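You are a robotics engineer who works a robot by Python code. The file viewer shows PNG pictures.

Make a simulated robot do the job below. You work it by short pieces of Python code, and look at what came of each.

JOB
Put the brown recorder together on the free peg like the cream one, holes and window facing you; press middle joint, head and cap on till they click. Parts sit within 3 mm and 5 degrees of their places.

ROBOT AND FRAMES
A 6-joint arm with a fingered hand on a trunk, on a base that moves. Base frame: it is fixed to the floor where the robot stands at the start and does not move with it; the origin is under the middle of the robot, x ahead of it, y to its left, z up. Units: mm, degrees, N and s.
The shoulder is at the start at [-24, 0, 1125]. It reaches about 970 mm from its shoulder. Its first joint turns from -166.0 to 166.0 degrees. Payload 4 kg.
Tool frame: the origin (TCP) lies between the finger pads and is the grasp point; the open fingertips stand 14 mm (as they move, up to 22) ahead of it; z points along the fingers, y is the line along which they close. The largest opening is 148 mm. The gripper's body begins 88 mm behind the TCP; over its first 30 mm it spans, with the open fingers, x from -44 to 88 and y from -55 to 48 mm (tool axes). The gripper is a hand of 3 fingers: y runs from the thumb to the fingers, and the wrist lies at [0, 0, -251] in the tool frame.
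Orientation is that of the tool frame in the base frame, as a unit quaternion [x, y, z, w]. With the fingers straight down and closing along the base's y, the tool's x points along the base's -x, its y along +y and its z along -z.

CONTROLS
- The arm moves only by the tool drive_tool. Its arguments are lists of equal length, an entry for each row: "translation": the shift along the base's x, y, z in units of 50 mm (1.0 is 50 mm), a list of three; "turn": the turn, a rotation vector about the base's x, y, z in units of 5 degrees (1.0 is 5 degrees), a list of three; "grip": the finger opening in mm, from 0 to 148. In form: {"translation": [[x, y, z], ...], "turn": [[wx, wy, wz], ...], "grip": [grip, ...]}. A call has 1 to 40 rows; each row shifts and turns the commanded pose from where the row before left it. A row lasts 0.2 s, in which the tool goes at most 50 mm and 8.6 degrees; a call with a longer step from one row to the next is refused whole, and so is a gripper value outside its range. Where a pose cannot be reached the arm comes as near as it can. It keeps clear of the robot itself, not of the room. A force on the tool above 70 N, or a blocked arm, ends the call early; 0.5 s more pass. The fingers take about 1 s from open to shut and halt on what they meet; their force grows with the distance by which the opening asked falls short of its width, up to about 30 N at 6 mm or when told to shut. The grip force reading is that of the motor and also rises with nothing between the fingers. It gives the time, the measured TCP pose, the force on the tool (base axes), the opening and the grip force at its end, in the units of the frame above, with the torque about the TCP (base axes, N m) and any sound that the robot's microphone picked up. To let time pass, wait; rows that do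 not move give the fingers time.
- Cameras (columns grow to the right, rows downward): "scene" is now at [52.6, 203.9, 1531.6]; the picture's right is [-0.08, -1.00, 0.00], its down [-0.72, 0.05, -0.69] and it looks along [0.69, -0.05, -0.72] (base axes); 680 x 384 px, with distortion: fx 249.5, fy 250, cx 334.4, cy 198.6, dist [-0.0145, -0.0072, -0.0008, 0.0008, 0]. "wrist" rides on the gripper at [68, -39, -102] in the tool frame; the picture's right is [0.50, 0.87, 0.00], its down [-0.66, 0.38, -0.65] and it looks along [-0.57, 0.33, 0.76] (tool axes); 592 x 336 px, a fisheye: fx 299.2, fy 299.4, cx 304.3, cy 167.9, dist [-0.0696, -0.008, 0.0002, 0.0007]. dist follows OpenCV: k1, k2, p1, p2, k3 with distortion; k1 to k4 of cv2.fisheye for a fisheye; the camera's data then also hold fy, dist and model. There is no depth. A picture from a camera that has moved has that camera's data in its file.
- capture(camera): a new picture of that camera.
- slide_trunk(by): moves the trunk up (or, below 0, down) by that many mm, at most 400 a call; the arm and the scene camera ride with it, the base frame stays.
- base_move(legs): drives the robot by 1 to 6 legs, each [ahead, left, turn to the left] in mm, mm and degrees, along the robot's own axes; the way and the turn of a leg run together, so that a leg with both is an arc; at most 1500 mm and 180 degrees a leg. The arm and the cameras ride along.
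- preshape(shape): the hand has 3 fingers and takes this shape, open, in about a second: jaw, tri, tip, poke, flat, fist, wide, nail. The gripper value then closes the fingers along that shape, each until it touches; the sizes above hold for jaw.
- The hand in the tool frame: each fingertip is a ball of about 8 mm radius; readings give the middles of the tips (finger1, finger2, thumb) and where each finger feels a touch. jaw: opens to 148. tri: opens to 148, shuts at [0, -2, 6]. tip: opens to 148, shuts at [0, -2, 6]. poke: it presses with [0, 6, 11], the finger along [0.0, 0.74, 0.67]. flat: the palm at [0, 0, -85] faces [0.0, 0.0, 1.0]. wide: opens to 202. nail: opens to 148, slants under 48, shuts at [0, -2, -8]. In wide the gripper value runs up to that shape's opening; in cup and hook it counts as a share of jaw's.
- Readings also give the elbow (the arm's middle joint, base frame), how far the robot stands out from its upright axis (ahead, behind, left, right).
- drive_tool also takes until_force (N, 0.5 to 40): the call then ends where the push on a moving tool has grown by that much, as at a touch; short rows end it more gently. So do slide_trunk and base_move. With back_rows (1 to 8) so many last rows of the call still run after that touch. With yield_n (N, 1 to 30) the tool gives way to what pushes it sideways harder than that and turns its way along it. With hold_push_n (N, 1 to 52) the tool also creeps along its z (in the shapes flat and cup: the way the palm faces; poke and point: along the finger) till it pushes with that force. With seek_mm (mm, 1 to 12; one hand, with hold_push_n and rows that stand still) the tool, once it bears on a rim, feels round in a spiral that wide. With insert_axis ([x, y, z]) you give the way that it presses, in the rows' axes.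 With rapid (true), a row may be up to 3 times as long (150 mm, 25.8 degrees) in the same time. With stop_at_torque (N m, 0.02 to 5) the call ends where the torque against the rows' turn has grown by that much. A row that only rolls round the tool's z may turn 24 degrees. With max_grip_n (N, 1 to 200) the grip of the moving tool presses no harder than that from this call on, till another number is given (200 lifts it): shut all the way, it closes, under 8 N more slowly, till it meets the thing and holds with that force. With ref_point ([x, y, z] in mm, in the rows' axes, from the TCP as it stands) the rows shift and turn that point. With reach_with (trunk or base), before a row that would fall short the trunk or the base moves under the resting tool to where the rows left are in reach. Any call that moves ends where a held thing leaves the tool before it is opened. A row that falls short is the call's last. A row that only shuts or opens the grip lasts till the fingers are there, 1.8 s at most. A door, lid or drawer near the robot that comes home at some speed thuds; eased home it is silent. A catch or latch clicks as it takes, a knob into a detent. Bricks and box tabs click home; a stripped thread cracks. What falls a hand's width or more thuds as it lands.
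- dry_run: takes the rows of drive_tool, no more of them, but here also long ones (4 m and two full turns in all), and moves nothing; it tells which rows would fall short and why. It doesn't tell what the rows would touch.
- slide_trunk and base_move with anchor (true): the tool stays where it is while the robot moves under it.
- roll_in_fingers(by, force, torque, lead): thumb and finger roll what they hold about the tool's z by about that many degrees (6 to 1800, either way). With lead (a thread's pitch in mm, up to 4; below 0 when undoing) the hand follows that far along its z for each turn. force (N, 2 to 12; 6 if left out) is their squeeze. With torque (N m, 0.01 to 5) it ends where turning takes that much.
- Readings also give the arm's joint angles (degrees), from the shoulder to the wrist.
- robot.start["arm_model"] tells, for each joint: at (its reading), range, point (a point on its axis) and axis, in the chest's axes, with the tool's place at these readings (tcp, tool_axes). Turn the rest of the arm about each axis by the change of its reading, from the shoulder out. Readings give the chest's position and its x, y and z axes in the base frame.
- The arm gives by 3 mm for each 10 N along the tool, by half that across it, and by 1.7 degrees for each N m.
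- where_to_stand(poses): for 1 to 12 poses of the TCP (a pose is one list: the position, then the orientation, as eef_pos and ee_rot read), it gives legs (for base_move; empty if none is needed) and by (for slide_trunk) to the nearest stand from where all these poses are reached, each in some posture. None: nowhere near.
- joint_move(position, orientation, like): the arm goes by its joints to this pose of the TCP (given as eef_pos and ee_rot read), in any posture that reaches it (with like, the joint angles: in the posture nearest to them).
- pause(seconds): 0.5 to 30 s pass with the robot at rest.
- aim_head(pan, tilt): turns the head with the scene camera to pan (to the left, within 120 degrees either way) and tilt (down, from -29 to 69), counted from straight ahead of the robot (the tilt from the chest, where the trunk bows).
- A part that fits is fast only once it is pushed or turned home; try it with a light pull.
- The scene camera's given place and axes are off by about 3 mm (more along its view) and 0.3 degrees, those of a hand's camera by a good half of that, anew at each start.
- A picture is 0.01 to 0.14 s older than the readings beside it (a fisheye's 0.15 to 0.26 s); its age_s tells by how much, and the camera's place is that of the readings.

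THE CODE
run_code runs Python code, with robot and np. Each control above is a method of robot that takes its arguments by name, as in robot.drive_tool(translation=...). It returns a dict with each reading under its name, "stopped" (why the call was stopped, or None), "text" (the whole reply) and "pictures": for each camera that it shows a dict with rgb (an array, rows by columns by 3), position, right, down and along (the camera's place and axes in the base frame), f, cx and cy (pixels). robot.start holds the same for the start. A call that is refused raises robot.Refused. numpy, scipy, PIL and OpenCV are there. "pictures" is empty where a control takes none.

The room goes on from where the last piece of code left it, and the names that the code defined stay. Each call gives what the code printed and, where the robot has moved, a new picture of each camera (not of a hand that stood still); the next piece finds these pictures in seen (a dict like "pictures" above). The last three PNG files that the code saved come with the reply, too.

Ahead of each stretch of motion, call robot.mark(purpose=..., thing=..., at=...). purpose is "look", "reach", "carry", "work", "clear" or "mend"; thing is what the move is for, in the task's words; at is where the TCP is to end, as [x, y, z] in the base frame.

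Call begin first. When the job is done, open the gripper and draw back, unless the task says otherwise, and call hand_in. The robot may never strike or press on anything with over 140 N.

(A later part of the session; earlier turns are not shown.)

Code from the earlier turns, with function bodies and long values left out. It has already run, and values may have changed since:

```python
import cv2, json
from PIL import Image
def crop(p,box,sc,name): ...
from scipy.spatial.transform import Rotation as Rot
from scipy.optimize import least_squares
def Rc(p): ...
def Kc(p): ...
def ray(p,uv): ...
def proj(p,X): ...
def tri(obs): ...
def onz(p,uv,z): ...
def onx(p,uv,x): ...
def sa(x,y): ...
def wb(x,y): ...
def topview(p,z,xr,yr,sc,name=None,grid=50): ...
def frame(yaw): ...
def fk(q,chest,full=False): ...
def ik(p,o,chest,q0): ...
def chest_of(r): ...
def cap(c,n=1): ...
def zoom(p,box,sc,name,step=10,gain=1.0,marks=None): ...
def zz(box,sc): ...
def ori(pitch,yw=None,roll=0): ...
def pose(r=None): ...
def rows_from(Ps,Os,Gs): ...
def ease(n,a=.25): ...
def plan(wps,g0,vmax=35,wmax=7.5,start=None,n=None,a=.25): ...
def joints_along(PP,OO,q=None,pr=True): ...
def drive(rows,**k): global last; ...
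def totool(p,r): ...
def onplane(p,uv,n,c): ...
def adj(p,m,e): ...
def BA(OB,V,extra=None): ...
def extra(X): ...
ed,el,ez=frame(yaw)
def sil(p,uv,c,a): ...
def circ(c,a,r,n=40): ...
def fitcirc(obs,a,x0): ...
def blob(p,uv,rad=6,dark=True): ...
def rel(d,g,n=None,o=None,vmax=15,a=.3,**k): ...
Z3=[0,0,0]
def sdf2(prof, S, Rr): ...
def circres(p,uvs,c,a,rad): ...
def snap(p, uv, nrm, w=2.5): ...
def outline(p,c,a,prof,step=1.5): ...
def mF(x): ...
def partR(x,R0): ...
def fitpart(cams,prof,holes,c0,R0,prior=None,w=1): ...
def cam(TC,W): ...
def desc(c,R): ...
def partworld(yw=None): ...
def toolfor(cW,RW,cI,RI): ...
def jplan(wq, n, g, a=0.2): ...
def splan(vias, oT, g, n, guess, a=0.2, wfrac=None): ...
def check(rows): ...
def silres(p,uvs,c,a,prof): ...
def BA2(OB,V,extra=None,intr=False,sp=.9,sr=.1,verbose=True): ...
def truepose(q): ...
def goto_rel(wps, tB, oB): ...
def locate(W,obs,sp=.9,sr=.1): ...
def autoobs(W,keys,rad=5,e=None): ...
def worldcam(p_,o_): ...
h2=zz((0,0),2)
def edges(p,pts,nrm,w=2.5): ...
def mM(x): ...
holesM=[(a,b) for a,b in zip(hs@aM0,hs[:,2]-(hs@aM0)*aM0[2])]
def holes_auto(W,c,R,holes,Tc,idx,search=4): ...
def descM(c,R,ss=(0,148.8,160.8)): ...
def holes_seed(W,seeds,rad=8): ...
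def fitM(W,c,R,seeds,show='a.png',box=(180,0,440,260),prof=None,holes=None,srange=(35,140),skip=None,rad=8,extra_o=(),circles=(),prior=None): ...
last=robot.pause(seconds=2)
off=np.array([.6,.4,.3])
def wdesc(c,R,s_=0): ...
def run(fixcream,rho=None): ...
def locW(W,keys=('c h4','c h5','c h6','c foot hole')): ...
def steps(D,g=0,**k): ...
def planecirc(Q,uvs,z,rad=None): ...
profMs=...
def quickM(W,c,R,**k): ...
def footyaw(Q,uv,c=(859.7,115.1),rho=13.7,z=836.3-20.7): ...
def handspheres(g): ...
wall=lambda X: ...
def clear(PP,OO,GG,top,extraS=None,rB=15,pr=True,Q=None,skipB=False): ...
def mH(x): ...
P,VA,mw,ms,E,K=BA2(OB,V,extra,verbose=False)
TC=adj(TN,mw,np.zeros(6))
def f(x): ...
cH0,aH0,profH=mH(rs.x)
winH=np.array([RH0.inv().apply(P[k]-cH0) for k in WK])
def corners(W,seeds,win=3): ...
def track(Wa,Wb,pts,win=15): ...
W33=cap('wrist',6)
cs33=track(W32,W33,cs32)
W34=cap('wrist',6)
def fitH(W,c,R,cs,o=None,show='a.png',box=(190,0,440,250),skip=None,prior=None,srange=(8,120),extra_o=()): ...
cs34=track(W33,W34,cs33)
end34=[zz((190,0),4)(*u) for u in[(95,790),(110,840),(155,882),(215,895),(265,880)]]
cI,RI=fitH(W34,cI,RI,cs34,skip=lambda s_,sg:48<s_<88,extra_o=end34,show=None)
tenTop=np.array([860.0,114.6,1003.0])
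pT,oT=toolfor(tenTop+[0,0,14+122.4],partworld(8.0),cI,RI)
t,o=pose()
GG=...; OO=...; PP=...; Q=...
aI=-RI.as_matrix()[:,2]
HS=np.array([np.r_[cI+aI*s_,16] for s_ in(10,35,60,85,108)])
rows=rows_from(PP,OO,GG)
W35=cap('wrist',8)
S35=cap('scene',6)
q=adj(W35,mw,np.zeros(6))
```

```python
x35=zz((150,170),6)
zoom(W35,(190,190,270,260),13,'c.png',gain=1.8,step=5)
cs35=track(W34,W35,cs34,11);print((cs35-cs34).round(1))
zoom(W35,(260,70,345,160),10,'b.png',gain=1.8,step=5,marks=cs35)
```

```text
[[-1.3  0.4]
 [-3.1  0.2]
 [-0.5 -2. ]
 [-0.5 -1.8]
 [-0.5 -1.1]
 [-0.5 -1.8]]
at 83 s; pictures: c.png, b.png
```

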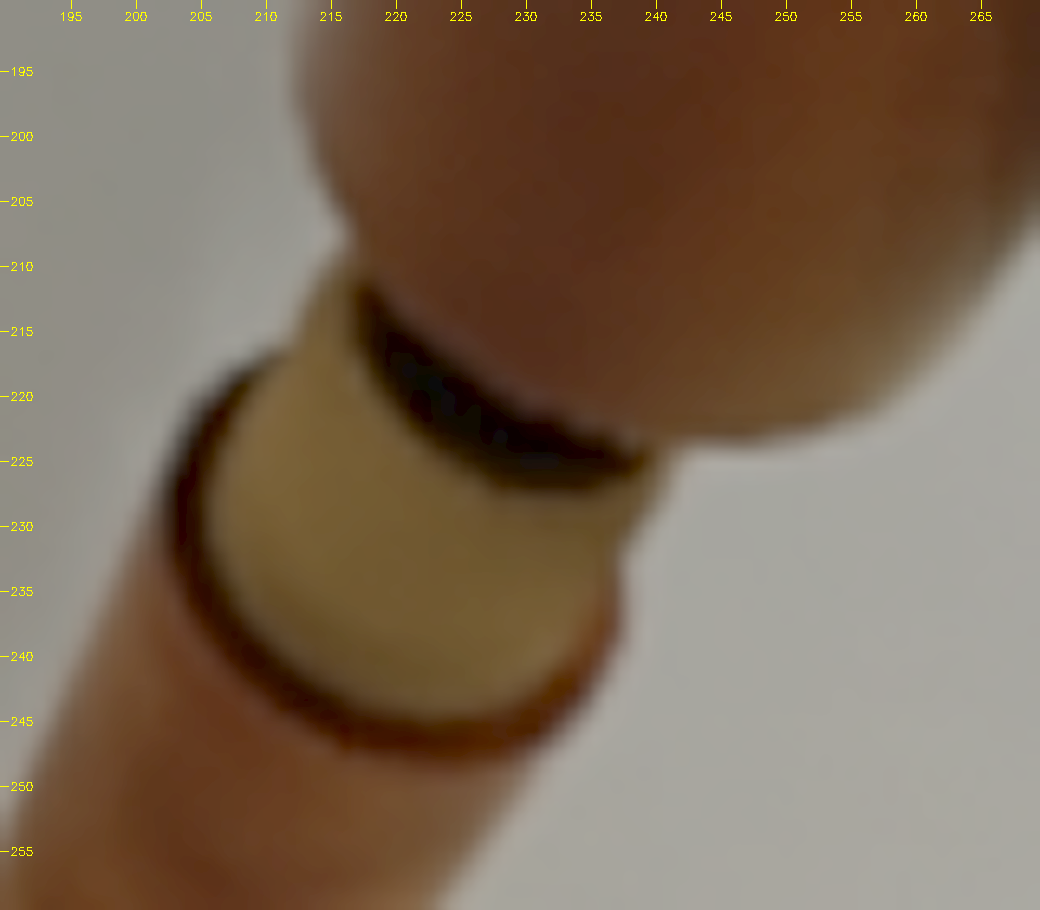

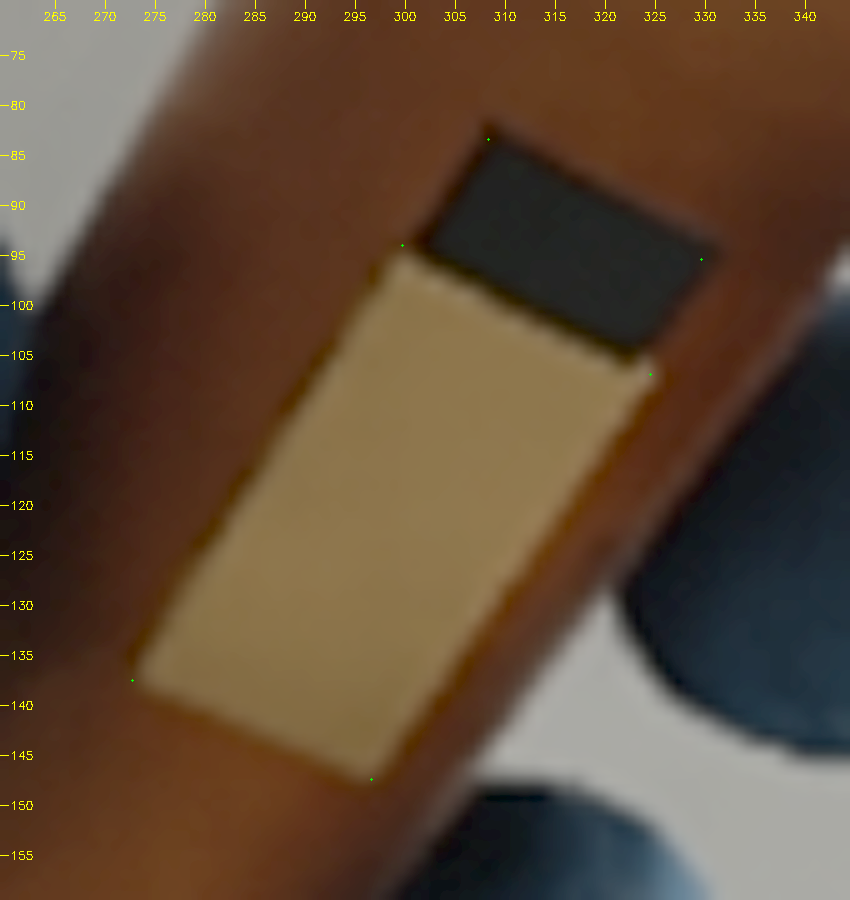

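```python
xb=zz((260,70),10);xc=zz((190,190),13)
cs35=[xb(*u) for u in[(490,122),(722,245),(400,248),(658,370),(133,680),(373,785)]]
end35=[xc(*u) for u in[(293,60),(305,150),(345,230),(420,320),(520,395),(630,435),(740,444),(850,420),(930,355)]]
cI,RI=fitH(W35,cI,RI,cs35,skip=lambda s_,sg:48<s_<88,extra_o=end35);descM(cI,RI,(0,122.4))
ob=[(k,blob(W35,h2(*u),3)) for k,u in{'c h4':(157,487),'c h5':(163,507),'c h6':(168,524),'c foot hole':(175,554)}.items()]+[('stand BR top',x35(367,792)),('stand FL top',h2(122,573))]
Q35=locate(W35,ob);tB,oB=truepose(Q35)
sho=[xc(*u) for u in[(280,350),(205,400),(165,490),(175,580),(240,680),(340,748),(450,770),(550,735),(610,665),(625,600)]]
tb=[xc(*u) for u in[(235,420),(208,490),(220,570),(280,655),(370,710),(460,718),(540,680),(585,620)]]
topc=[xc(*u) for u in[(352,290),(362,360),(420,435),(500,482),(580,490),(640,468)]]
hsM=[(i,blob(W35,x35(*u),4)) for i,u in enumerate([(338,582),(300,642),(267,695),(237,747)])]
oM_=[snap(W35,x35(*u),(.9,.4),2) for u in[(295,380),(268,450),(235,530),(200,620)]]+[snap(W35,x35(*u),(.8,.6),2) for u in[(470,490),(425,555),(380,625),(330,700)]]+[xc(*u) for u in[(335,262),(305,320),(672,480),(635,535)]]
cMw,RMw=fitpart([(Q35,oM_,[((0,11.8),sho),((0,9.3),tb)],hsM)],profMs,holesM,tenTop-[0,0,17.6],partworld(8.5),prior=lambda c,R:np.r_[(c[2]-985.4)/.5,((c-R[:,2]*207)[:2]-[859.7,115.1])/1.0])
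print('middle');wdesc(cMw,RMw,0);wdesc(cMw,RMw,-17.6);print('rings',planecirc(Q35,sho,985.4),planecirc(Q35,tb,985.4),planecirc(Q35,topc,1003))
print('head');wdesc(tB+oB.apply(cI),oB*RI,122.4)
```

```text
res 0.17 max 0.62 sd [0.36 0.26 0.84 0.55 0.35 0.13]
axis at x=0 [ 0.  -9.5  8.8] s 66.2 | axis dir y 0.1 z 1.7 deg | roll 1.4 [[66.1, -9.5, 10.8], [-56.2, -9.6, 7.1]]
e [-0.636  0.141  0.303 -0.016  0.001  0.02 ] res [0.4 0.2 0.1 0.3 0.2 0.1]
res 0.23 max 0.79 sd [0.14 0.08 0.12 0.06 0.11 0.57]
middle
at [858.5 114.5 985.4] lean deg x,y [-0.2 -0.2] yaw 7.7
at [ 858.5  114.4 1003. ] lean deg x,y [-0.2 -0.2] yaw 7.7
rings (array([858.66, 114.46,  11.85]), np.float64(0.17)) (array([859.28, 114.48,   9.8 ]), np.float64(0.22)) (array([859.69, 114.34,   8.04]), np.float64(0.06))
head
at [ 860.2  114.2 1016.6] lean deg x,y [1.3 0.2] yaw 7.5
at 83 s; pictures: a.png
```

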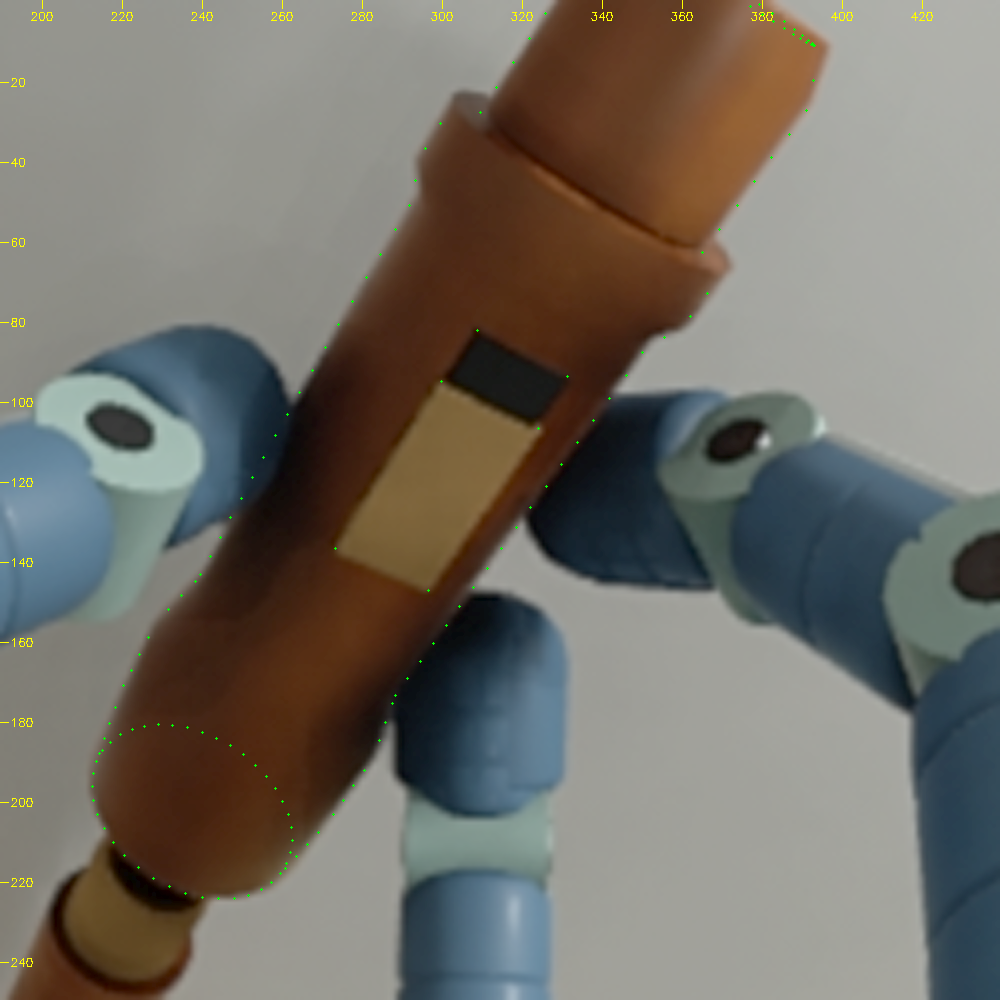

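```python
# blend the two in-hand fits (the bright wall narrows the outline in the second)
bot=np.array([-55.6,-9.7,6.6]);Rr=Rot.from_rotvec([0,np.radians(.6),0])*RI;RI=Rr;cI=bot+122.4*RI.as_matrix()[:,2];descM(cI,RI,(0,122.4))
wdesc(tB+oB.apply(cI),oB*RI,122.4)
p1,o1=toolfor(np.array([858.9,114.4,1003.3+3+122.4]),partworld(7.5),cI,RI)
PP,OO,GG=plan(goto_rel([(p1,o1,0)],tB,oB),0,n=3);print(p1-tB)
drive(rows_from(PP,OO,GG))
W36=cap('wrist',8);R36=last
def loc35(W,Wref,obref):
    u=track(Wref,W,[x for _,x in obref],11);return [(k,blob(W,x,3) if k.startswith('c ') else x) for (k,_),x in zip(obref,u)]
q=adj(W36,mw,np.zeros(6));ob36=autoobs(W36,['c h4','c h5','c h6','c foot hole'],3);print(ob36,proj(q,[P[k] for k,_ in ob36]))
Q36=locate(W36,ob36);tB,oB=truepose(Q36);wdesc(tB+oB.apply(cI),oB*RI,122.4)
zoom(W36,(190,180,270,260),13,'c.png',gain=1.8,step=5,marks=np.vstack([proj(TC,circ(bot,RI.as_matrix()[:,2],14.9)),proj(Q36,circ(np.array([858.7,114.45,985.4]),ez,11.85))]))
```

```text
axis at x=0 [ 0.  -9.6  7.7] s 66.8 | axis dir y 0.1 z 1.1 deg | roll 1.4 [[66.8, -9.5, 9.0], [-55.6, -9.7, 6.6]]
at [ 859.7  114.2 1017.2] lean deg x,y [0.7 0.1] yaw 7.5
[ -1.424   0.024 -11.037]
{'stopped': None, 'eef_pos': [853.1, 102.9, 1060.9], 'ee_rot': [0.7, 0.038, 0.712, -0.036], 'wrist_force': [-0.4, 0.0, -0.9], 'torque': [0.01, 0.01, -0.02], 'gripper_width': 30.8, 'gripper_force': 5.2, 'fingertips': [[12.0, 8.4, 5.0], [-11.2, 10.0, 3.7], [0.6, -29.3, 6.0]], 'joint angles': [-12.5, 31.5, 0.0, 132.1, 6.0, -82.1, 87.2]}
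['touch: [[12.9, 4.2, 6.2], [-11.7, 3.3, 6.1], [-0.2, -23.6, 6.6]]', "joints allow a turn about the tool's z of: [80.0, -260.0]"]
[('c h4', (np.float64(76.36504135829342), np.float64(238.3040922942969))), ('c h5', (np.float64(79.24856249369515), np.float64(249.28780389387674))), ('c h6', (np.float64(nan), np.float64(nan))), ('c foot hole', (np.float64(nan), np.float64(nan)))] [[ 76.765 237.815]
 [ 79.742 248.281]
 [ 82.598 257.751]
 [ 86.376 274.025]]
Traceback (most recent call last):
  File "code101", line 12, in <module>
    Q36=locate(W36,ob36);tB,oB=truepose(Q36);wdesc(tB+oB.apply(cI),oB*RI,122.4)
  File "code33", line 5, in locate
    rs=least_squares(f,np.zeros(6),loss='soft_l1',f_scale=2);q=adj(W,mw,rs.x);print('e',rs.x,'res',np.abs(proj(q,X)-U).max(1).round(1));return q
ValueError: Residuals are not finite in the initial point.
at 84 s; pictures: scene, wrist
```

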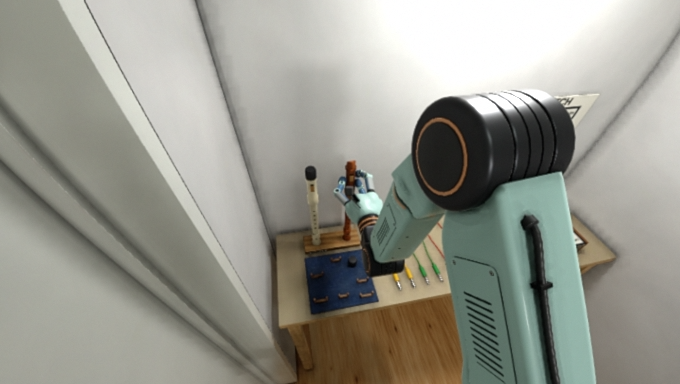

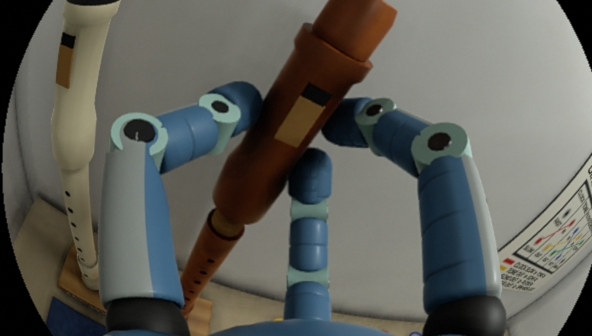

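```python
print(cI, RI.as_matrix() if hasattr(RI,'as_matrix') else RI)
print(profH, winH)
```

```text
[66.776 -9.54   9.042] [[ 0.02  -0.002  1.   ]
 [ 0.025  1.     0.001]
 [-0.999  0.025  0.02 ]]
[[  0.      9.683]
 [  5.     12.683]
 [ 24.3    12.683]
 [ 24.6    15.362]
 [ 31.     15.362]
 [ 35.5    13.704]
 [ 88.461  13.704]
 [ 97.461  15.918]
 [108.377  16.018]
 [122.377  14.921]] [[ 13.315  -4.768 -39.316]
 [ 13.349   4.731 -39.203]
 [ 13.879  -5.16  -45.157]
 [ 13.829   5.12  -44.944]
 [ 13.851  -5.219 -66.133]
 [ 14.109   5.296 -66.009]
 [ 13.322  -0.003 -42.263]]
at 84 s; pictures: none, as the robot has not moved
```

```python
W37=cap('wrist',6);S37=cap('scene',6)
Image.fromarray(cv2.resize(W37['rgb'],None,fx=2,fy=2,interpolation=cv2.INTER_CUBIC)).save('a.png')
t,o=pose();print(t,o.as_matrix().round(3))
u=proj(S37,np.array([859,114.5,1003.]));print(u)
x,y=int(u[0]),int(u[1]);zoom(S37,(x-50,y-60,x+50,y+40),8,'b.png',gain=1.4)
for k in ['c h4','c h5','c h6','c foot hole']: print(k,P[k],proj(adj(W37,mw,np.zeros(6)),P[k]))
print(list(P.keys()))
```

```text
[ 853.1  102.9 1060.9] [[-0.017  0.104  0.994]
 [ 0.002 -0.995  0.105]
 [ 1.     0.004  0.017]]
[350.125 193.694]
c h4 [835.141 222.824 895.534] [ 76.765 237.815]
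c h5 [836.007 223.2   874.237] [ 79.742 248.281]
c h6 [836.438 223.193 853.243] [ 82.598 257.751]
c foot hole [833.838 222.548 817.161] [ 86.376 274.025]
['mat BR', 'mat BL', 'stand FR top', 'stand BR top', 'stand FL top', 'stand BL top', 'table BL', 'peg top', 'peg base', 'cap top', 'm h1', 'm h2', 'm h3', 'window', 'c foot hole', 'c h6', 'c h5', 'c h4', 'foot hole', 'm h6', 'm h5', 'mat FR', 'mat FL', 'cream cap top', 'cream win', 'pin FL', 'pin NL', 'pin NR', 'pin FR', 'm h4', 'blk far L', 'blk far R', 'tan near L', 'tan near R', 'tan far L', 'tan far R']
at 84 s; pictures: a.png, b.png
```

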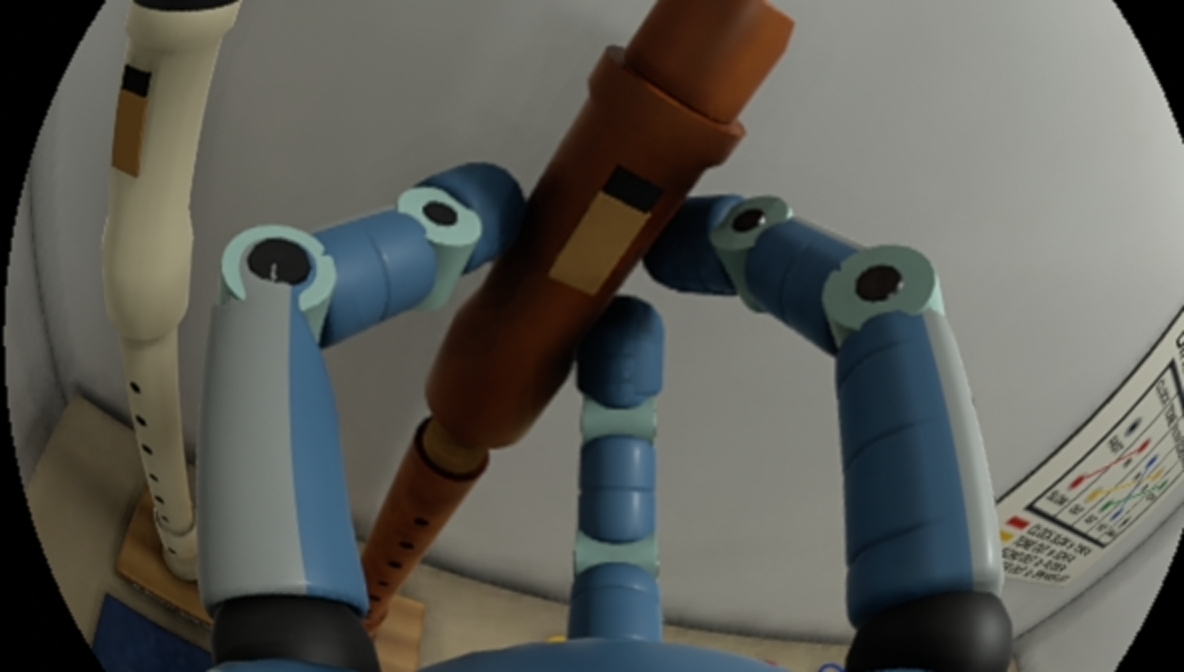

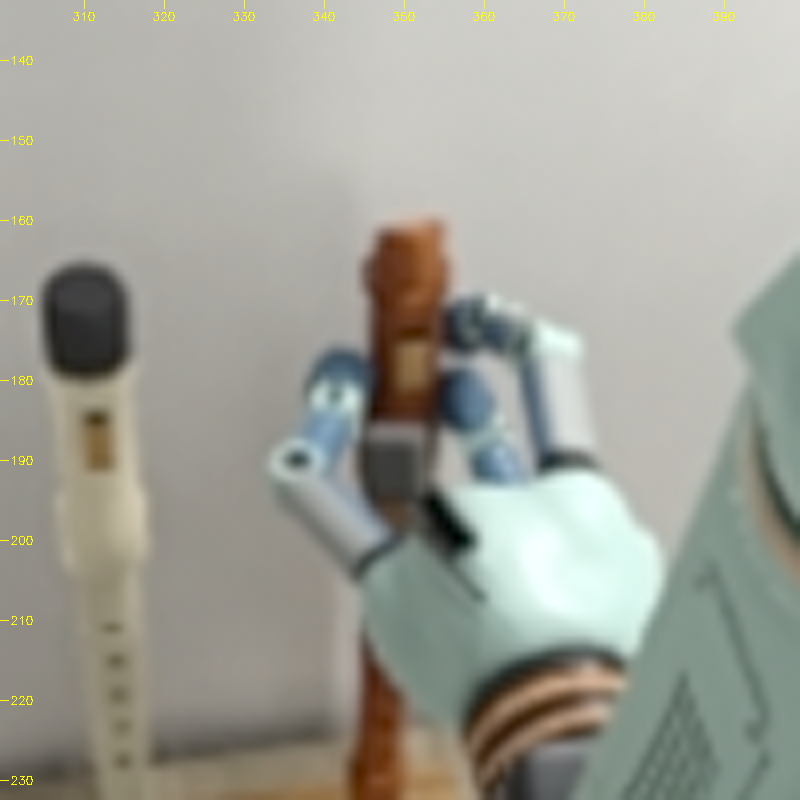

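```python
Q=adj(W37,mw,np.zeros(6));tB,oB=truepose(Q);print(tB,tB-t)
bot=cI-RI.as_matrix()[:,2]*122.377
print(bot,'head bottom',tB+oB.apply(bot));wdesc(tB+oB.apply(cI),oB*RI)
ring=circ(np.array([858.9,114.4,985.4]),np.array([0,0,1.]),11.85)
zoom(W37,(190,180,270,260),11,'a.png',gain=1.8)
zoom(W37,(190,180,270,260),11,'b.png',gain=1.8,marks=np.vstack([proj(Q,ring),outline(TC,cI,-RI.as_matrix()[:,2],profH,3)]))
zoom(W37,(180,0,420,240),4,'c.png',gain=1.6,step=20,marks=np.vstack([outline(TC,cI,-RI.as_matrix()[:,2],profH,3),proj(TC,cI+RI.apply(winH[:6]))]))
```

```text
[ 852.729  104.694 1061.567] [-0.371  1.794  0.667]
[-55.577  -9.7     6.6  ] head bottom [ 859.185  114.89  1006.062]
at [ 859.6  115.3 1128.4] lean deg x,y [0.2 0.2] yaw 7.6
at 84 s; pictures: a.png, b.png, c.png
```

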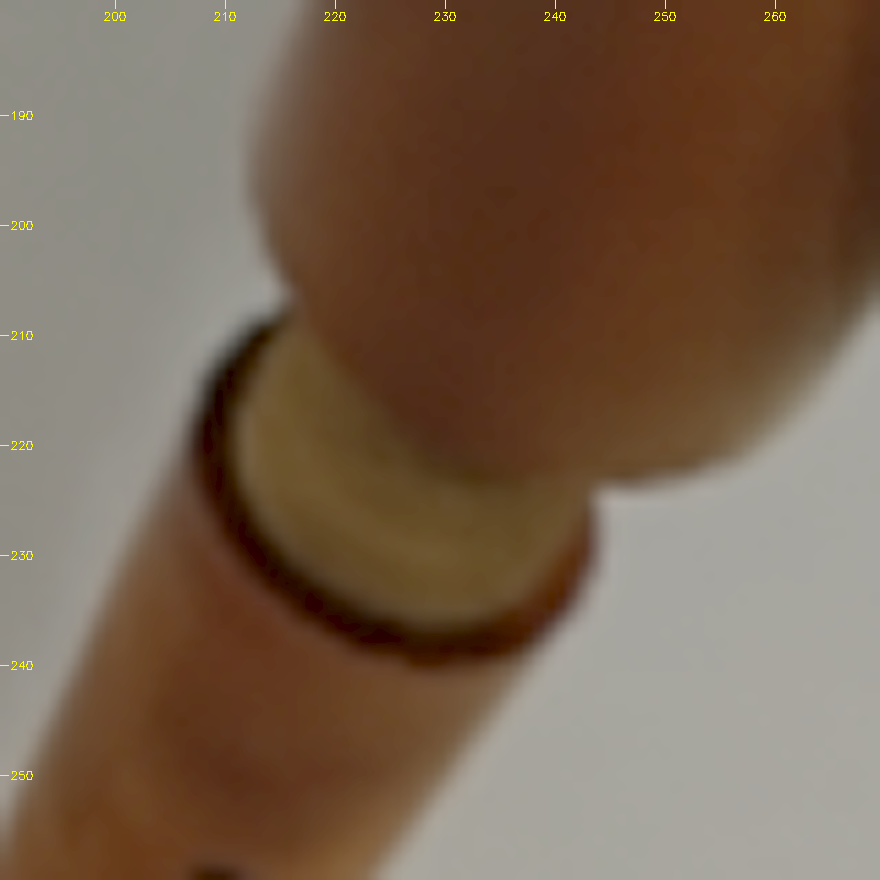

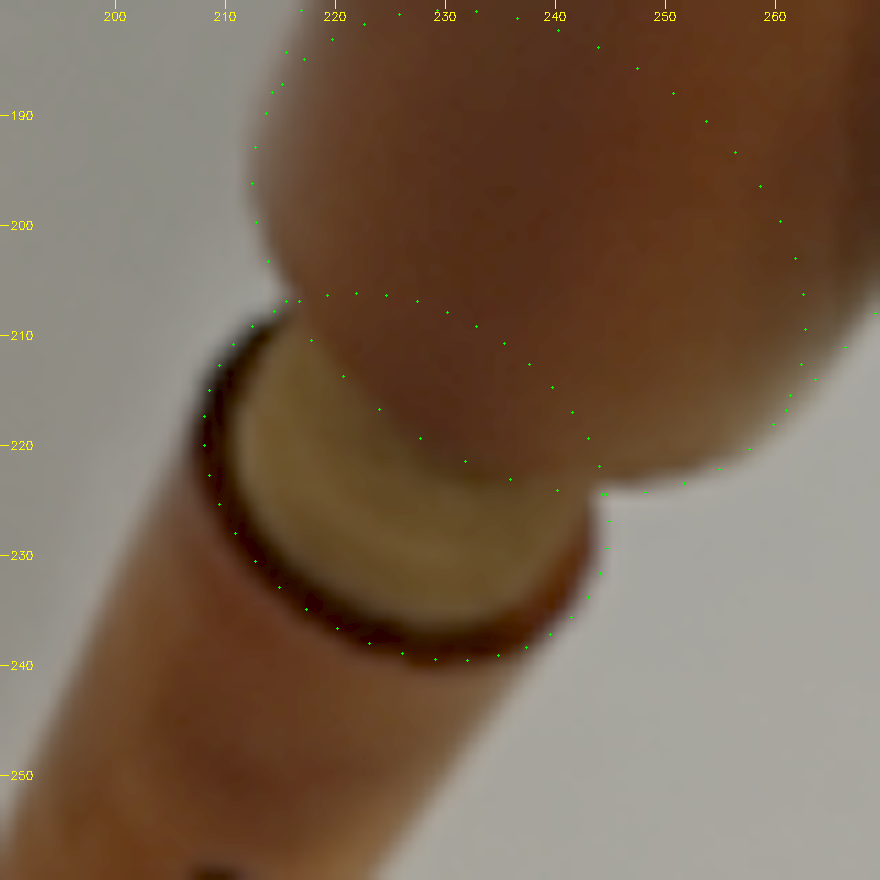

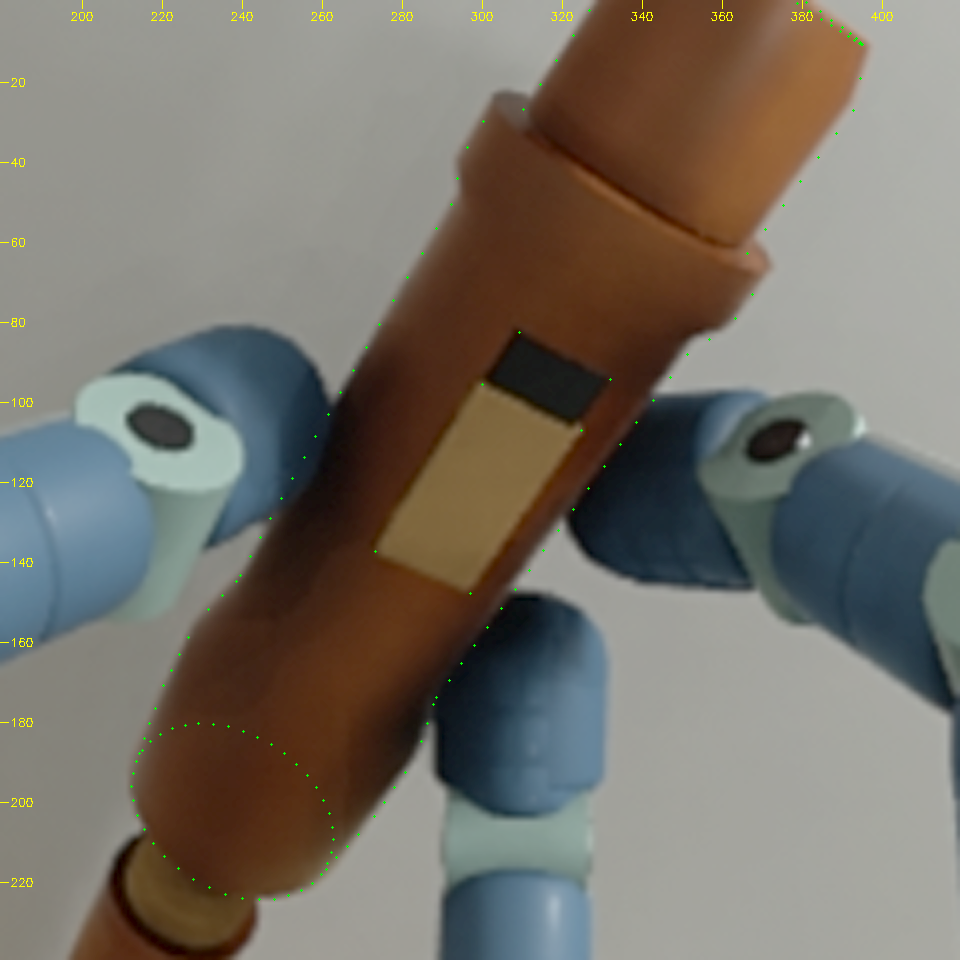

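```python
m=zz((190,180),11)
rp=[(270,316),(225,345),(200,390),(192,440),(200,495),(240,565),(300,622),(360,655),(430,668),(500,658),(560,620),(595,560),(597,520)]
uv=[m(*p_) if True else None for p_ in rp] if m.__code__.co_argcount==2 else [m(p_) for p_ in rp]
uv=np.array(uv).reshape(-1,2)
print(planecirc(Q,uv,985.4,11.85),planecirc(Q,uv,985.4))
hp=[(247,150),(250,205),(265,255),(293,310),(335,365),(400,432),(470,472),(560,490),(640,490),(700,475),(745,452)]
uh=np.array([m(*p_) if m.__code__.co_argcount==2 else m(p_) for p_ in hp]).reshape(-1,2)
print(planecirc(Q,uh,1006.06,14.92),planecirc(Q,uh,1006.06))
print(Q['position'])
for dz in(-1,1): print(dz,planecirc(Q,uv,985.4+dz,11.85))
```

```text
(array([858.06, 114.87,   8.  ]), np.float64(0.17)) (array([858.01, 114.88,  11.8 ]), np.float64(0.15))
(array([859.11, 115.04,   8.  ]), np.float64(0.37)) (array([859.19, 115.03,  14.98]), np.float64(0.39))
[ 746.772  131.176 1124.901]
-1 (array([858.78, 114.77,   8.  ]), np.float64(0.16))
1 (array([857.34, 114.97,   8.  ]), np.float64(0.24))
at 84 s; pictures: none, as the robot has not moved
```

```python
print(holesM,profMs)
zoom(W37,(40,170,250,330),5,'a.png',gain=1.6)
```

```text
[(np.float64(28.673202744922364), np.float64(11.531737081551933)), (np.float64(48.555704847552384), np.float64(11.823089467100854)), (np.float64(68.51211669765472), np.float64(11.21993911370648)), (np.float64(91.6114351382683), np.float64(11.064244570936422)), (np.float64(112.56207541674718), np.float64(10.714232653669228)), (np.float64(133.62234490579417), np.float64(10.516760568075316))] [[-17.6    8.3 ]
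 [-16.4    9.2 ]
 [  0.     9.2 ]
 [  0.01  11.8 ]
 [ 75.    11.3 ]
 [148.8   10.1 ]
 [148.81   7.9 ]
 [161.6    7.9 ]
 [162.6    7.  ]]
at 84 s; pictures: a.png
```

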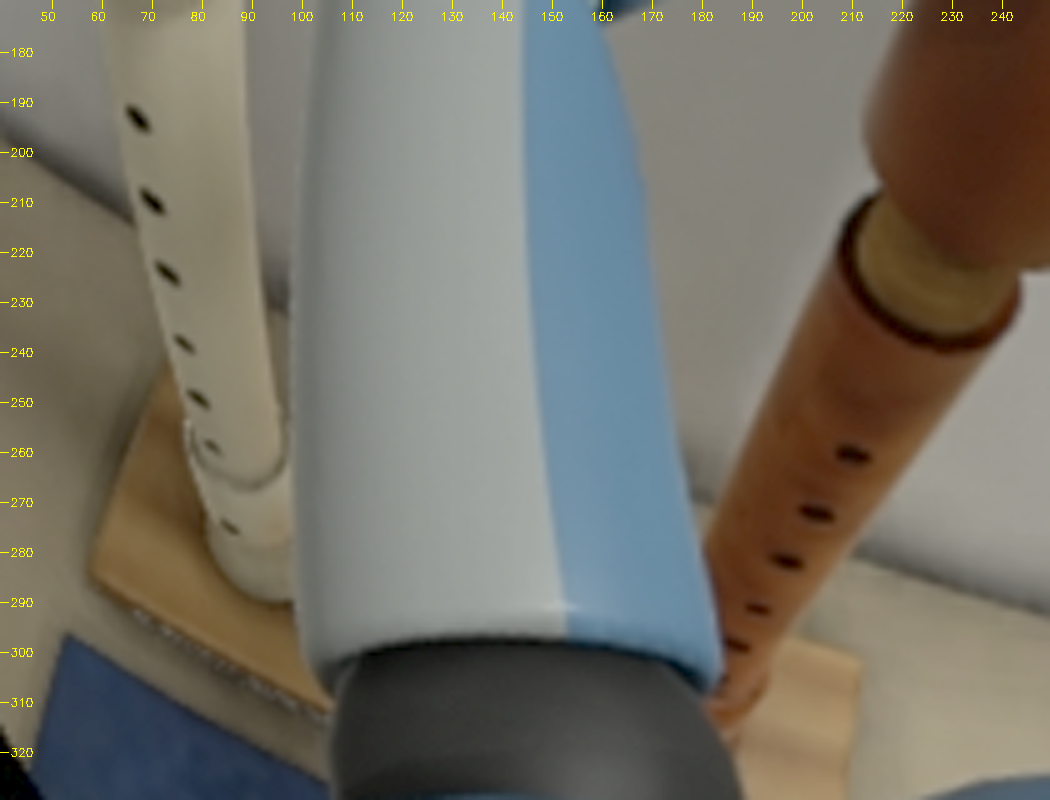

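```python
obs=[('c h4',blob(W37,(76,238),4)),('c h5',blob(W37,(79,249),4)),('c h6',blob(W37,(82,259),3)),('c foot hole',blob(W37,(86,275),3)),('stand BR top',(211.8,301.3))]
obs=[o_ for o_ in obs if np.isfinite(o_[1]).all()]
print(obs,proj(Q,P['stand BR top']),proj(Q,P['stand FL top']))
Q2=locate(W37,obs);tB2,oB2=truepose(Q2)
print('head bottom',tB2+oB2.apply(bot),'ring',planecirc(Q2,uv,985.4,11.85),planecirc(Q2,uh,(tB2+oB2.apply(bot))[2],14.92))
hs=[blob(W37,u_,4) for u_ in [(210,260),(203,272),(197,282),(191,291)]]
cM=np.array([858.9,114.4,985.4]);RM=partworld(7.7)
X=[cM+RM.apply([holesM[i][1],0,-holesM[i][0]]) for i in range(4)]
print(np.array(hs)-proj(Q,np.array(X)),np.array(hs)-proj(Q2,np.array(X)))
def f(e):
    q=adj(W37,mw,e[:6]);c=cM+e[6:9];R=Rot.from_euler('z',e[9],degrees=True)*RM
    X=np.array([c+R.apply([holesM[i][1],0,-holesM[i][0]]) for i in range(4)])
    rr=np.linalg.norm(np.array([onz(q,u_,c[2]) for u_ in uv])[:,:2]-c[:2],axis=1)-11.82
    return np.r_[e[:3]/.9,e[3:6]/.1,e[6:9]/.4,e[9]/1,((proj(q,np.array([P[k] for k,_ in obs]))-np.array([u_ for _,u_ in obs]))/.4).ravel(),((proj(q,X)-hs)/.35).ravel(),rr/.25]
rs=least_squares(f,np.zeros(10),loss='soft_l1',f_scale=2);e=rs.x;print(e.round(2),rs.fun.round(1))
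Q3=adj(W37,mw,e[:6]);tB3,oB3=truepose(Q3);hb=tB3+oB3.apply(bot);print('head bottom',hb,planecirc(Q3,uh,hb[2],14.92),'ring',cM+e[6:9])
```

```text
[('c h4', (np.float64(76.35446009389672), np.float64(238.2887323943662))), ('c h5', (np.float64(79.244), np.float64(249.284))), ('c h6', (np.float64(81.95145157355452), np.float64(258.76604049768235))), ('c foot hole', (np.float64(85.2442748091603), np.float64(275.19847328244276))), ('stand BR top', (211.8, 301.3))] [213.049 300.201] [ 58.422 283.841]
e [ 0.449 -0.215  0.662 -0.116 -0.088  0.021] res [0.5 0.2 0.1 0.5 0.4]
head bottom [ 859.914  114.576 1007.003] ring (array([859.5 , 114.44,   8.  ]), np.float64(0.16)) (array([859.82, 114.73,   8.  ]), np.float64(0.38))
[[-1.029  1.303]
 [-0.932  0.776]
 [-1.063  1.032]
 [-1.114  1.059]] [[ 0.189 -0.065]
 [ 0.207 -0.491]
 [ 0.008 -0.15 ]
 [-0.109 -0.04 ]]
[ 0.44 -0.2   0.08 -0.14 -0.1  -0.01  0.03  0.15  0.2   0.07] [ 0.5 -0.2  0.1 -1.4 -1.  -0.1  0.1  0.4  0.5  0.1 -1.   1.  -0.7 -0.3 -0.2 -0.4  1.1 -0.8  1.4 -0.4 -0.1 -1.2 -0.2  0.3  0.3 -0.4  0.6 -0.5  0.1  0.5 -0.1
 -0.3 -0.1 -0.5 -0.2  0.3 -0.2 -0.6 -0.7  0.2  0.2]
head bottom [ 859.965  114.609 1006.475] (array([859.86, 114.76,   8.  ]), np.float64(0.38)) ring [858.932 114.547 985.601]
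at 84 s; pictures: none, as the robot has not moved
```

```python
t,o=pose()
robot.mark(purpose='work',thing='head',at=(t+[-.7,-.2,-14]).tolist())
D=[[0,0,0],[-.5,-.15,-1.],[-.7,-.2,-2.2]]+[[-.7,-.2,-z] for z in np.arange(3.5,15.1,1.25)]
r=steps(D,0,until_force=3.5)
W38=cap('wrist',4)
zoom(W38,(180,0,420,280),4,'a.png',gain=1.6,step=20,marks=np.vstack([outline(TC,cI,-RI.as_matrix()[:,2],profH,3),proj(TC,cI+RI.apply(winH[:6]))]))
```

```text
{'stopped': "stopped in row 11: the force on the tool changed by as much as was asked; the commanded pose now lies on the row's line, as far along as the tool got", 'eef_pos': [852.0, 103.7, 1051.0], 'ee_rot': [0.701, 0.038, 0.711, -0.037], 'wrist_force': [-0.1, 0.7, 1.2], 'torque': [0.03, 0.01, 0.02], 'gripper_width': 30.7, 'gripper_force': 4.2, 'fingertips': [[12.0, 8.4, 5.0], [-10.1, 9.5, 3.5], [0.6, -29.3, 6.0]], 'joint angles': [-12.5, 33.2, 0.0, 131.9, 6.0, -83.7, 87.4]}
['touch: [[12.1, 3.9, 6.4], [-11.4, 3.4, 4.0], [0.3, -23.3, 6.6]]', "joints allow a turn about the tool's z of: [80.0, -260.0]", "stopped in row 11: the force on the tool changed by as much as was asked; the commanded pose now lies on the row's line, as far along as the tool got"]
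at 86 s; pictures: scene, wrist, a.png
```

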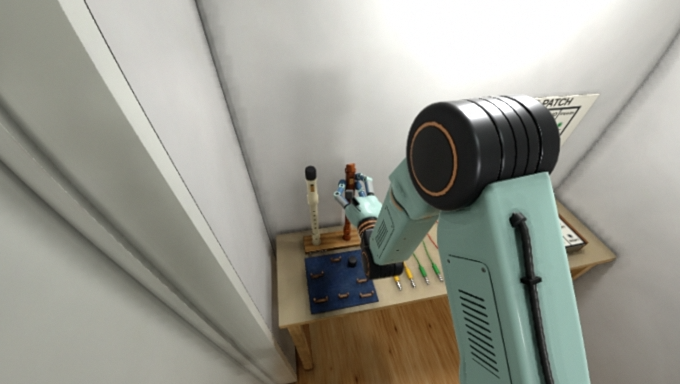

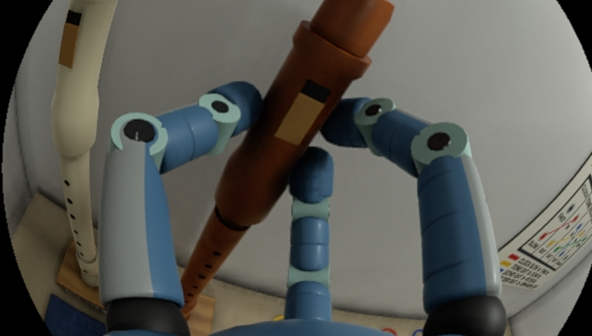

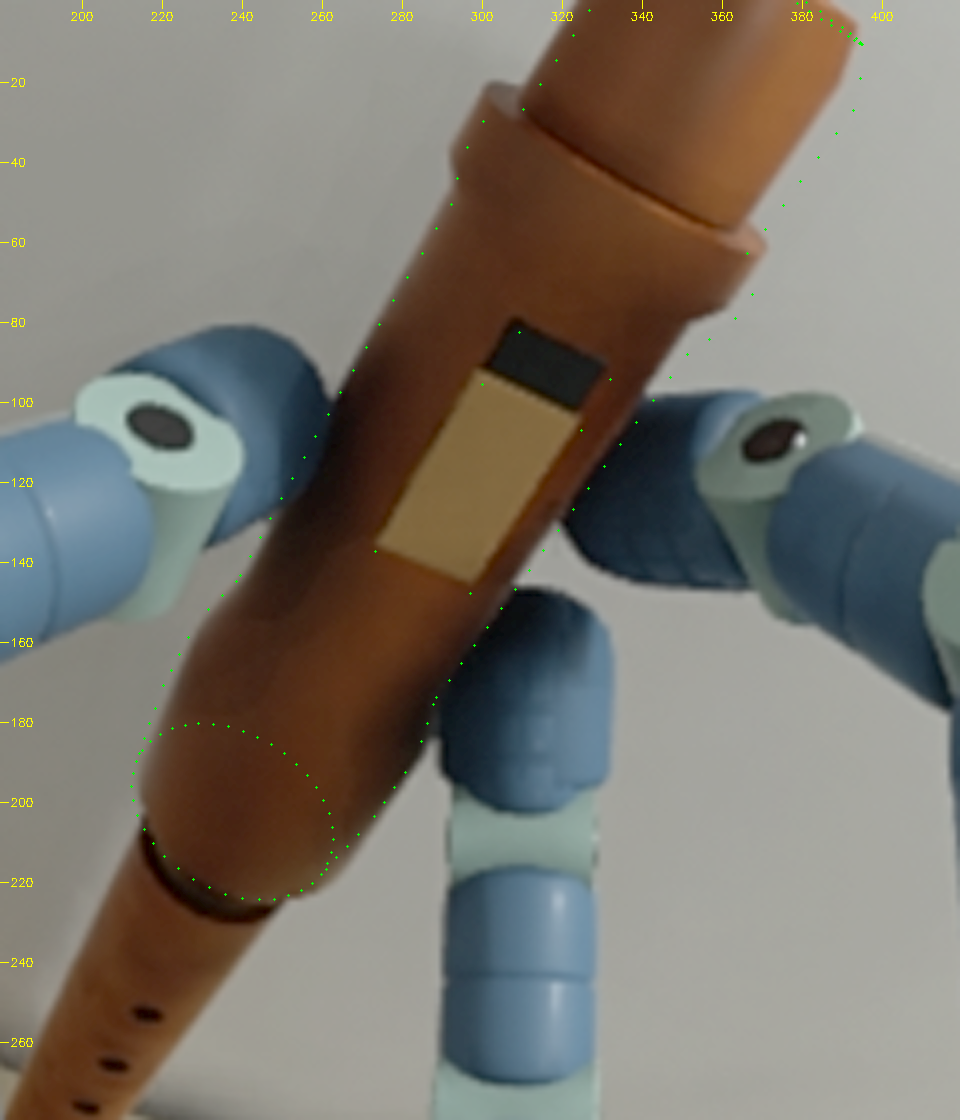

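```python
zoom(W38,(262,68,342,158),10,'a.png',gain=1.6)
zoom(W38,(40,170,270,330),5,'b.png',gain=1.6)
```

```text
at 86 s; pictures: a.png, b.png
```

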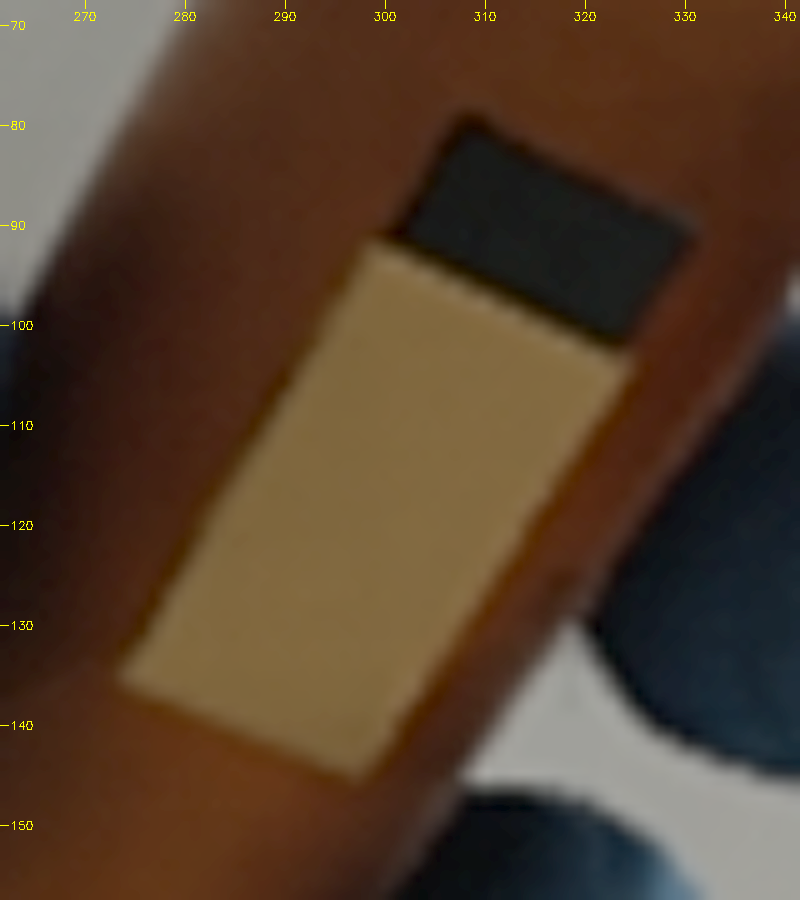

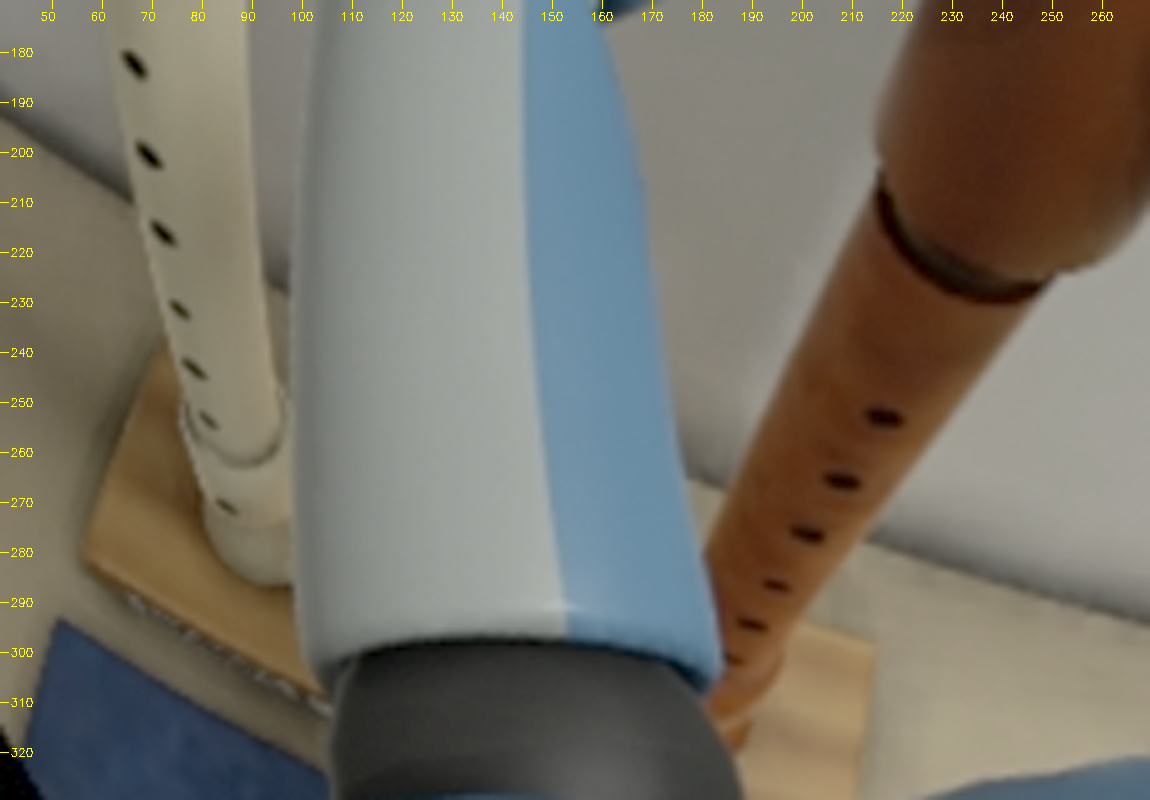

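```python
cs0=proj(TC,cI+RI.apply(winH[:6]));cs=track(W37,W38,cs0);print(cs0.round(1),cs.round(1))
c37,R37=fitH(W37,cI,RI,cs0,show=None)
c38,R38=fitH(W38,cI,RI,cs,show='a.png',box=(180,0,420,240))
obs=[('c h4',blob(W38,(76,231),4)),('c h5',blob(W38,(78,243),4)),('c h6',blob(W38,(81,253),3)),('c foot hole',blob(W38,(85,271),3)),('stand BR top',(214.3,298.3))]
Q38=locate(W38,obs);tB,oB=truepose(Q38);print(tB,tB-pose()[0])
wdesc(tB3+oB3.apply(c37),oB3*R37,122.4);wdesc(tB+oB.apply(c38),oB*R38,122.4);wdesc(tB+oB.apply(c38),oB*R38,0)
hs=[blob(W38,u_,5) for u_ in [(216,253),(208,266),(201,276),(195,286),(190,294)]]
X=[cM+RM.apply([holesM[i][1],0,-holesM[i][0]]) for i in range(5)]
print(np.array(hs)-proj(Q38,np.array(X)))
```

```text
[[309.4  82.7]
 [332.2  94.3]
 [300.2  95.5]
 [324.8 107.2]
 [273.5 137.4]
 [297.1 147.9]] [[308.6  79.2]
 [331.9  91. ]
 [300.   92.3]
 [325.  104. ]
 [273.5 135.9]
 [297.9 146. ]]
res 0.16 max 1.26 sd [0.32 0.24 0.78 0.44 0.53 0.16]
res 0.21 max 1.28 sd [0.34 0.24 0.82 0.49 0.57 0.16]
e [ 0.241 -0.529  0.707 -0.077 -0.096  0.028] res [0.6 0.1 0.2 0.2 0.5]
[ 852.62   104.755 1051.826] [0.62  1.055 0.826]
at [ 860.4  114.6 1005.4] lean deg x,y [1.1 0.3] yaw 8.8
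at [858.6 113.5 996. ] lean deg x,y [2.  1.8] yaw 8.5
at [ 862.9  117.2 1118.3] lean deg x,y [2.  1.8] yaw 8.5
[[ 1.272  0.395]
 [ 0.968 -0.198]
 [ 0.562  0.167]
 [ 0.306  0.056]
 [ 0.034  0.11 ]]
at 86 s; pictures: a.png
```

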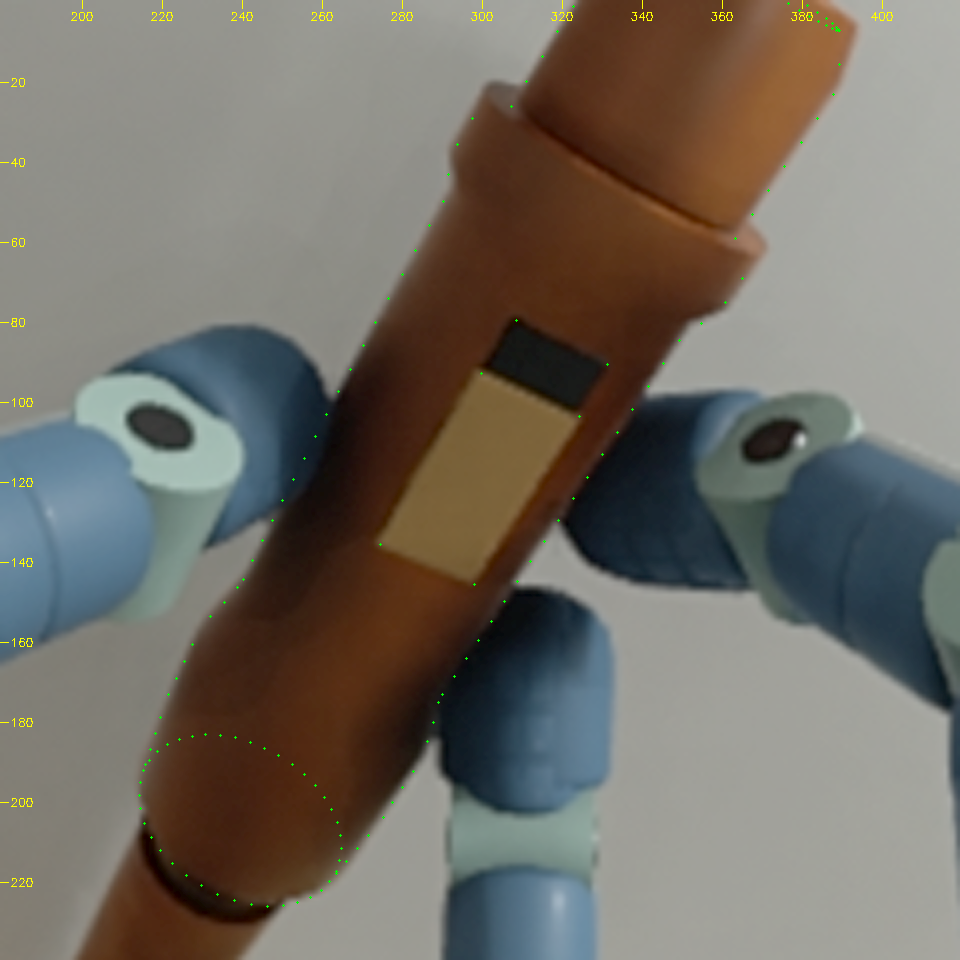

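```python
t,o=pose()
robot.mark(purpose='clear',thing='head',at=(t-o.apply([0,0,45])).tolist())
r=drive(dict(translation=[Z3]*3,turn=[Z3]*3,grip=[38,48,56]))
W39=cap('wrist',4)
cs=track(W37,W39,cs0)
c39,R39=fitH(W39,cI,RI,cs,show='a.png',box=(180,0,420,240))
obs=[('c h4',blob(W39,(76,231),4)),('c h5',blob(W39,(78,243),4)),('c h6',blob(W39,(81,253),3)),('c foot hole',blob(W39,(85,271),3))]
obs=[o_ for o_ in obs if np.isfinite(o_[1]).all()];print(obs)
tB,oB=truepose(Q38)
wdesc(tB+oB.apply(c39),oB*R39,122.4);wdesc(tB+oB.apply(c39),oB*R39,0)
```

```text
{'stopped': None, 'eef_pos': [852.1, 103.7, 1050.9], 'ee_rot': [0.7, 0.04, 0.712, -0.037], 'wrist_force': [-0.4, -0.2, 0.9], 'torque': [0.01, -0.04, -0.01], 'gripper_width': 56.4, 'gripper_force': 0.1, 'fingertips': [[30.6, 17.8, 6.2], [-31.3, 18.2, 5.8], [0.6, -36.1, 6.1]], 'joint angles': [-12.5, 33.2, 0.0, 131.9, 6.0, -83.6, 87.4]}
['mean force: [-0.03, 0.18, 0.32]', "joints allow a turn about the tool's z of: [80.0, -260.0]"]
res 8.44 max 134.33 sd [2.83 0.45 1.63 8.17 1.43 2.23]
[('c h4', (np.float64(75.38051470588235), np.float64(231.40257352941177))), ('c h5', (np.float64(78.1518578352181), np.float64(243.13893376413571))), ('c h6', (np.float64(80.9888366627497), np.float64(253.4731688209949))), ('c foot hole', (np.float64(84.64308390022676), np.float64(270.7387755102041)))]
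at [839.2 111.8 993.6] lean deg x,y [15.6 -0.8] yaw -12.3
at [ 872.6  110.2 1111.3] lean deg x,y [15.6 -0.8] yaw -12.3
at 88 s; pictures: scene, wrist, a.png
```

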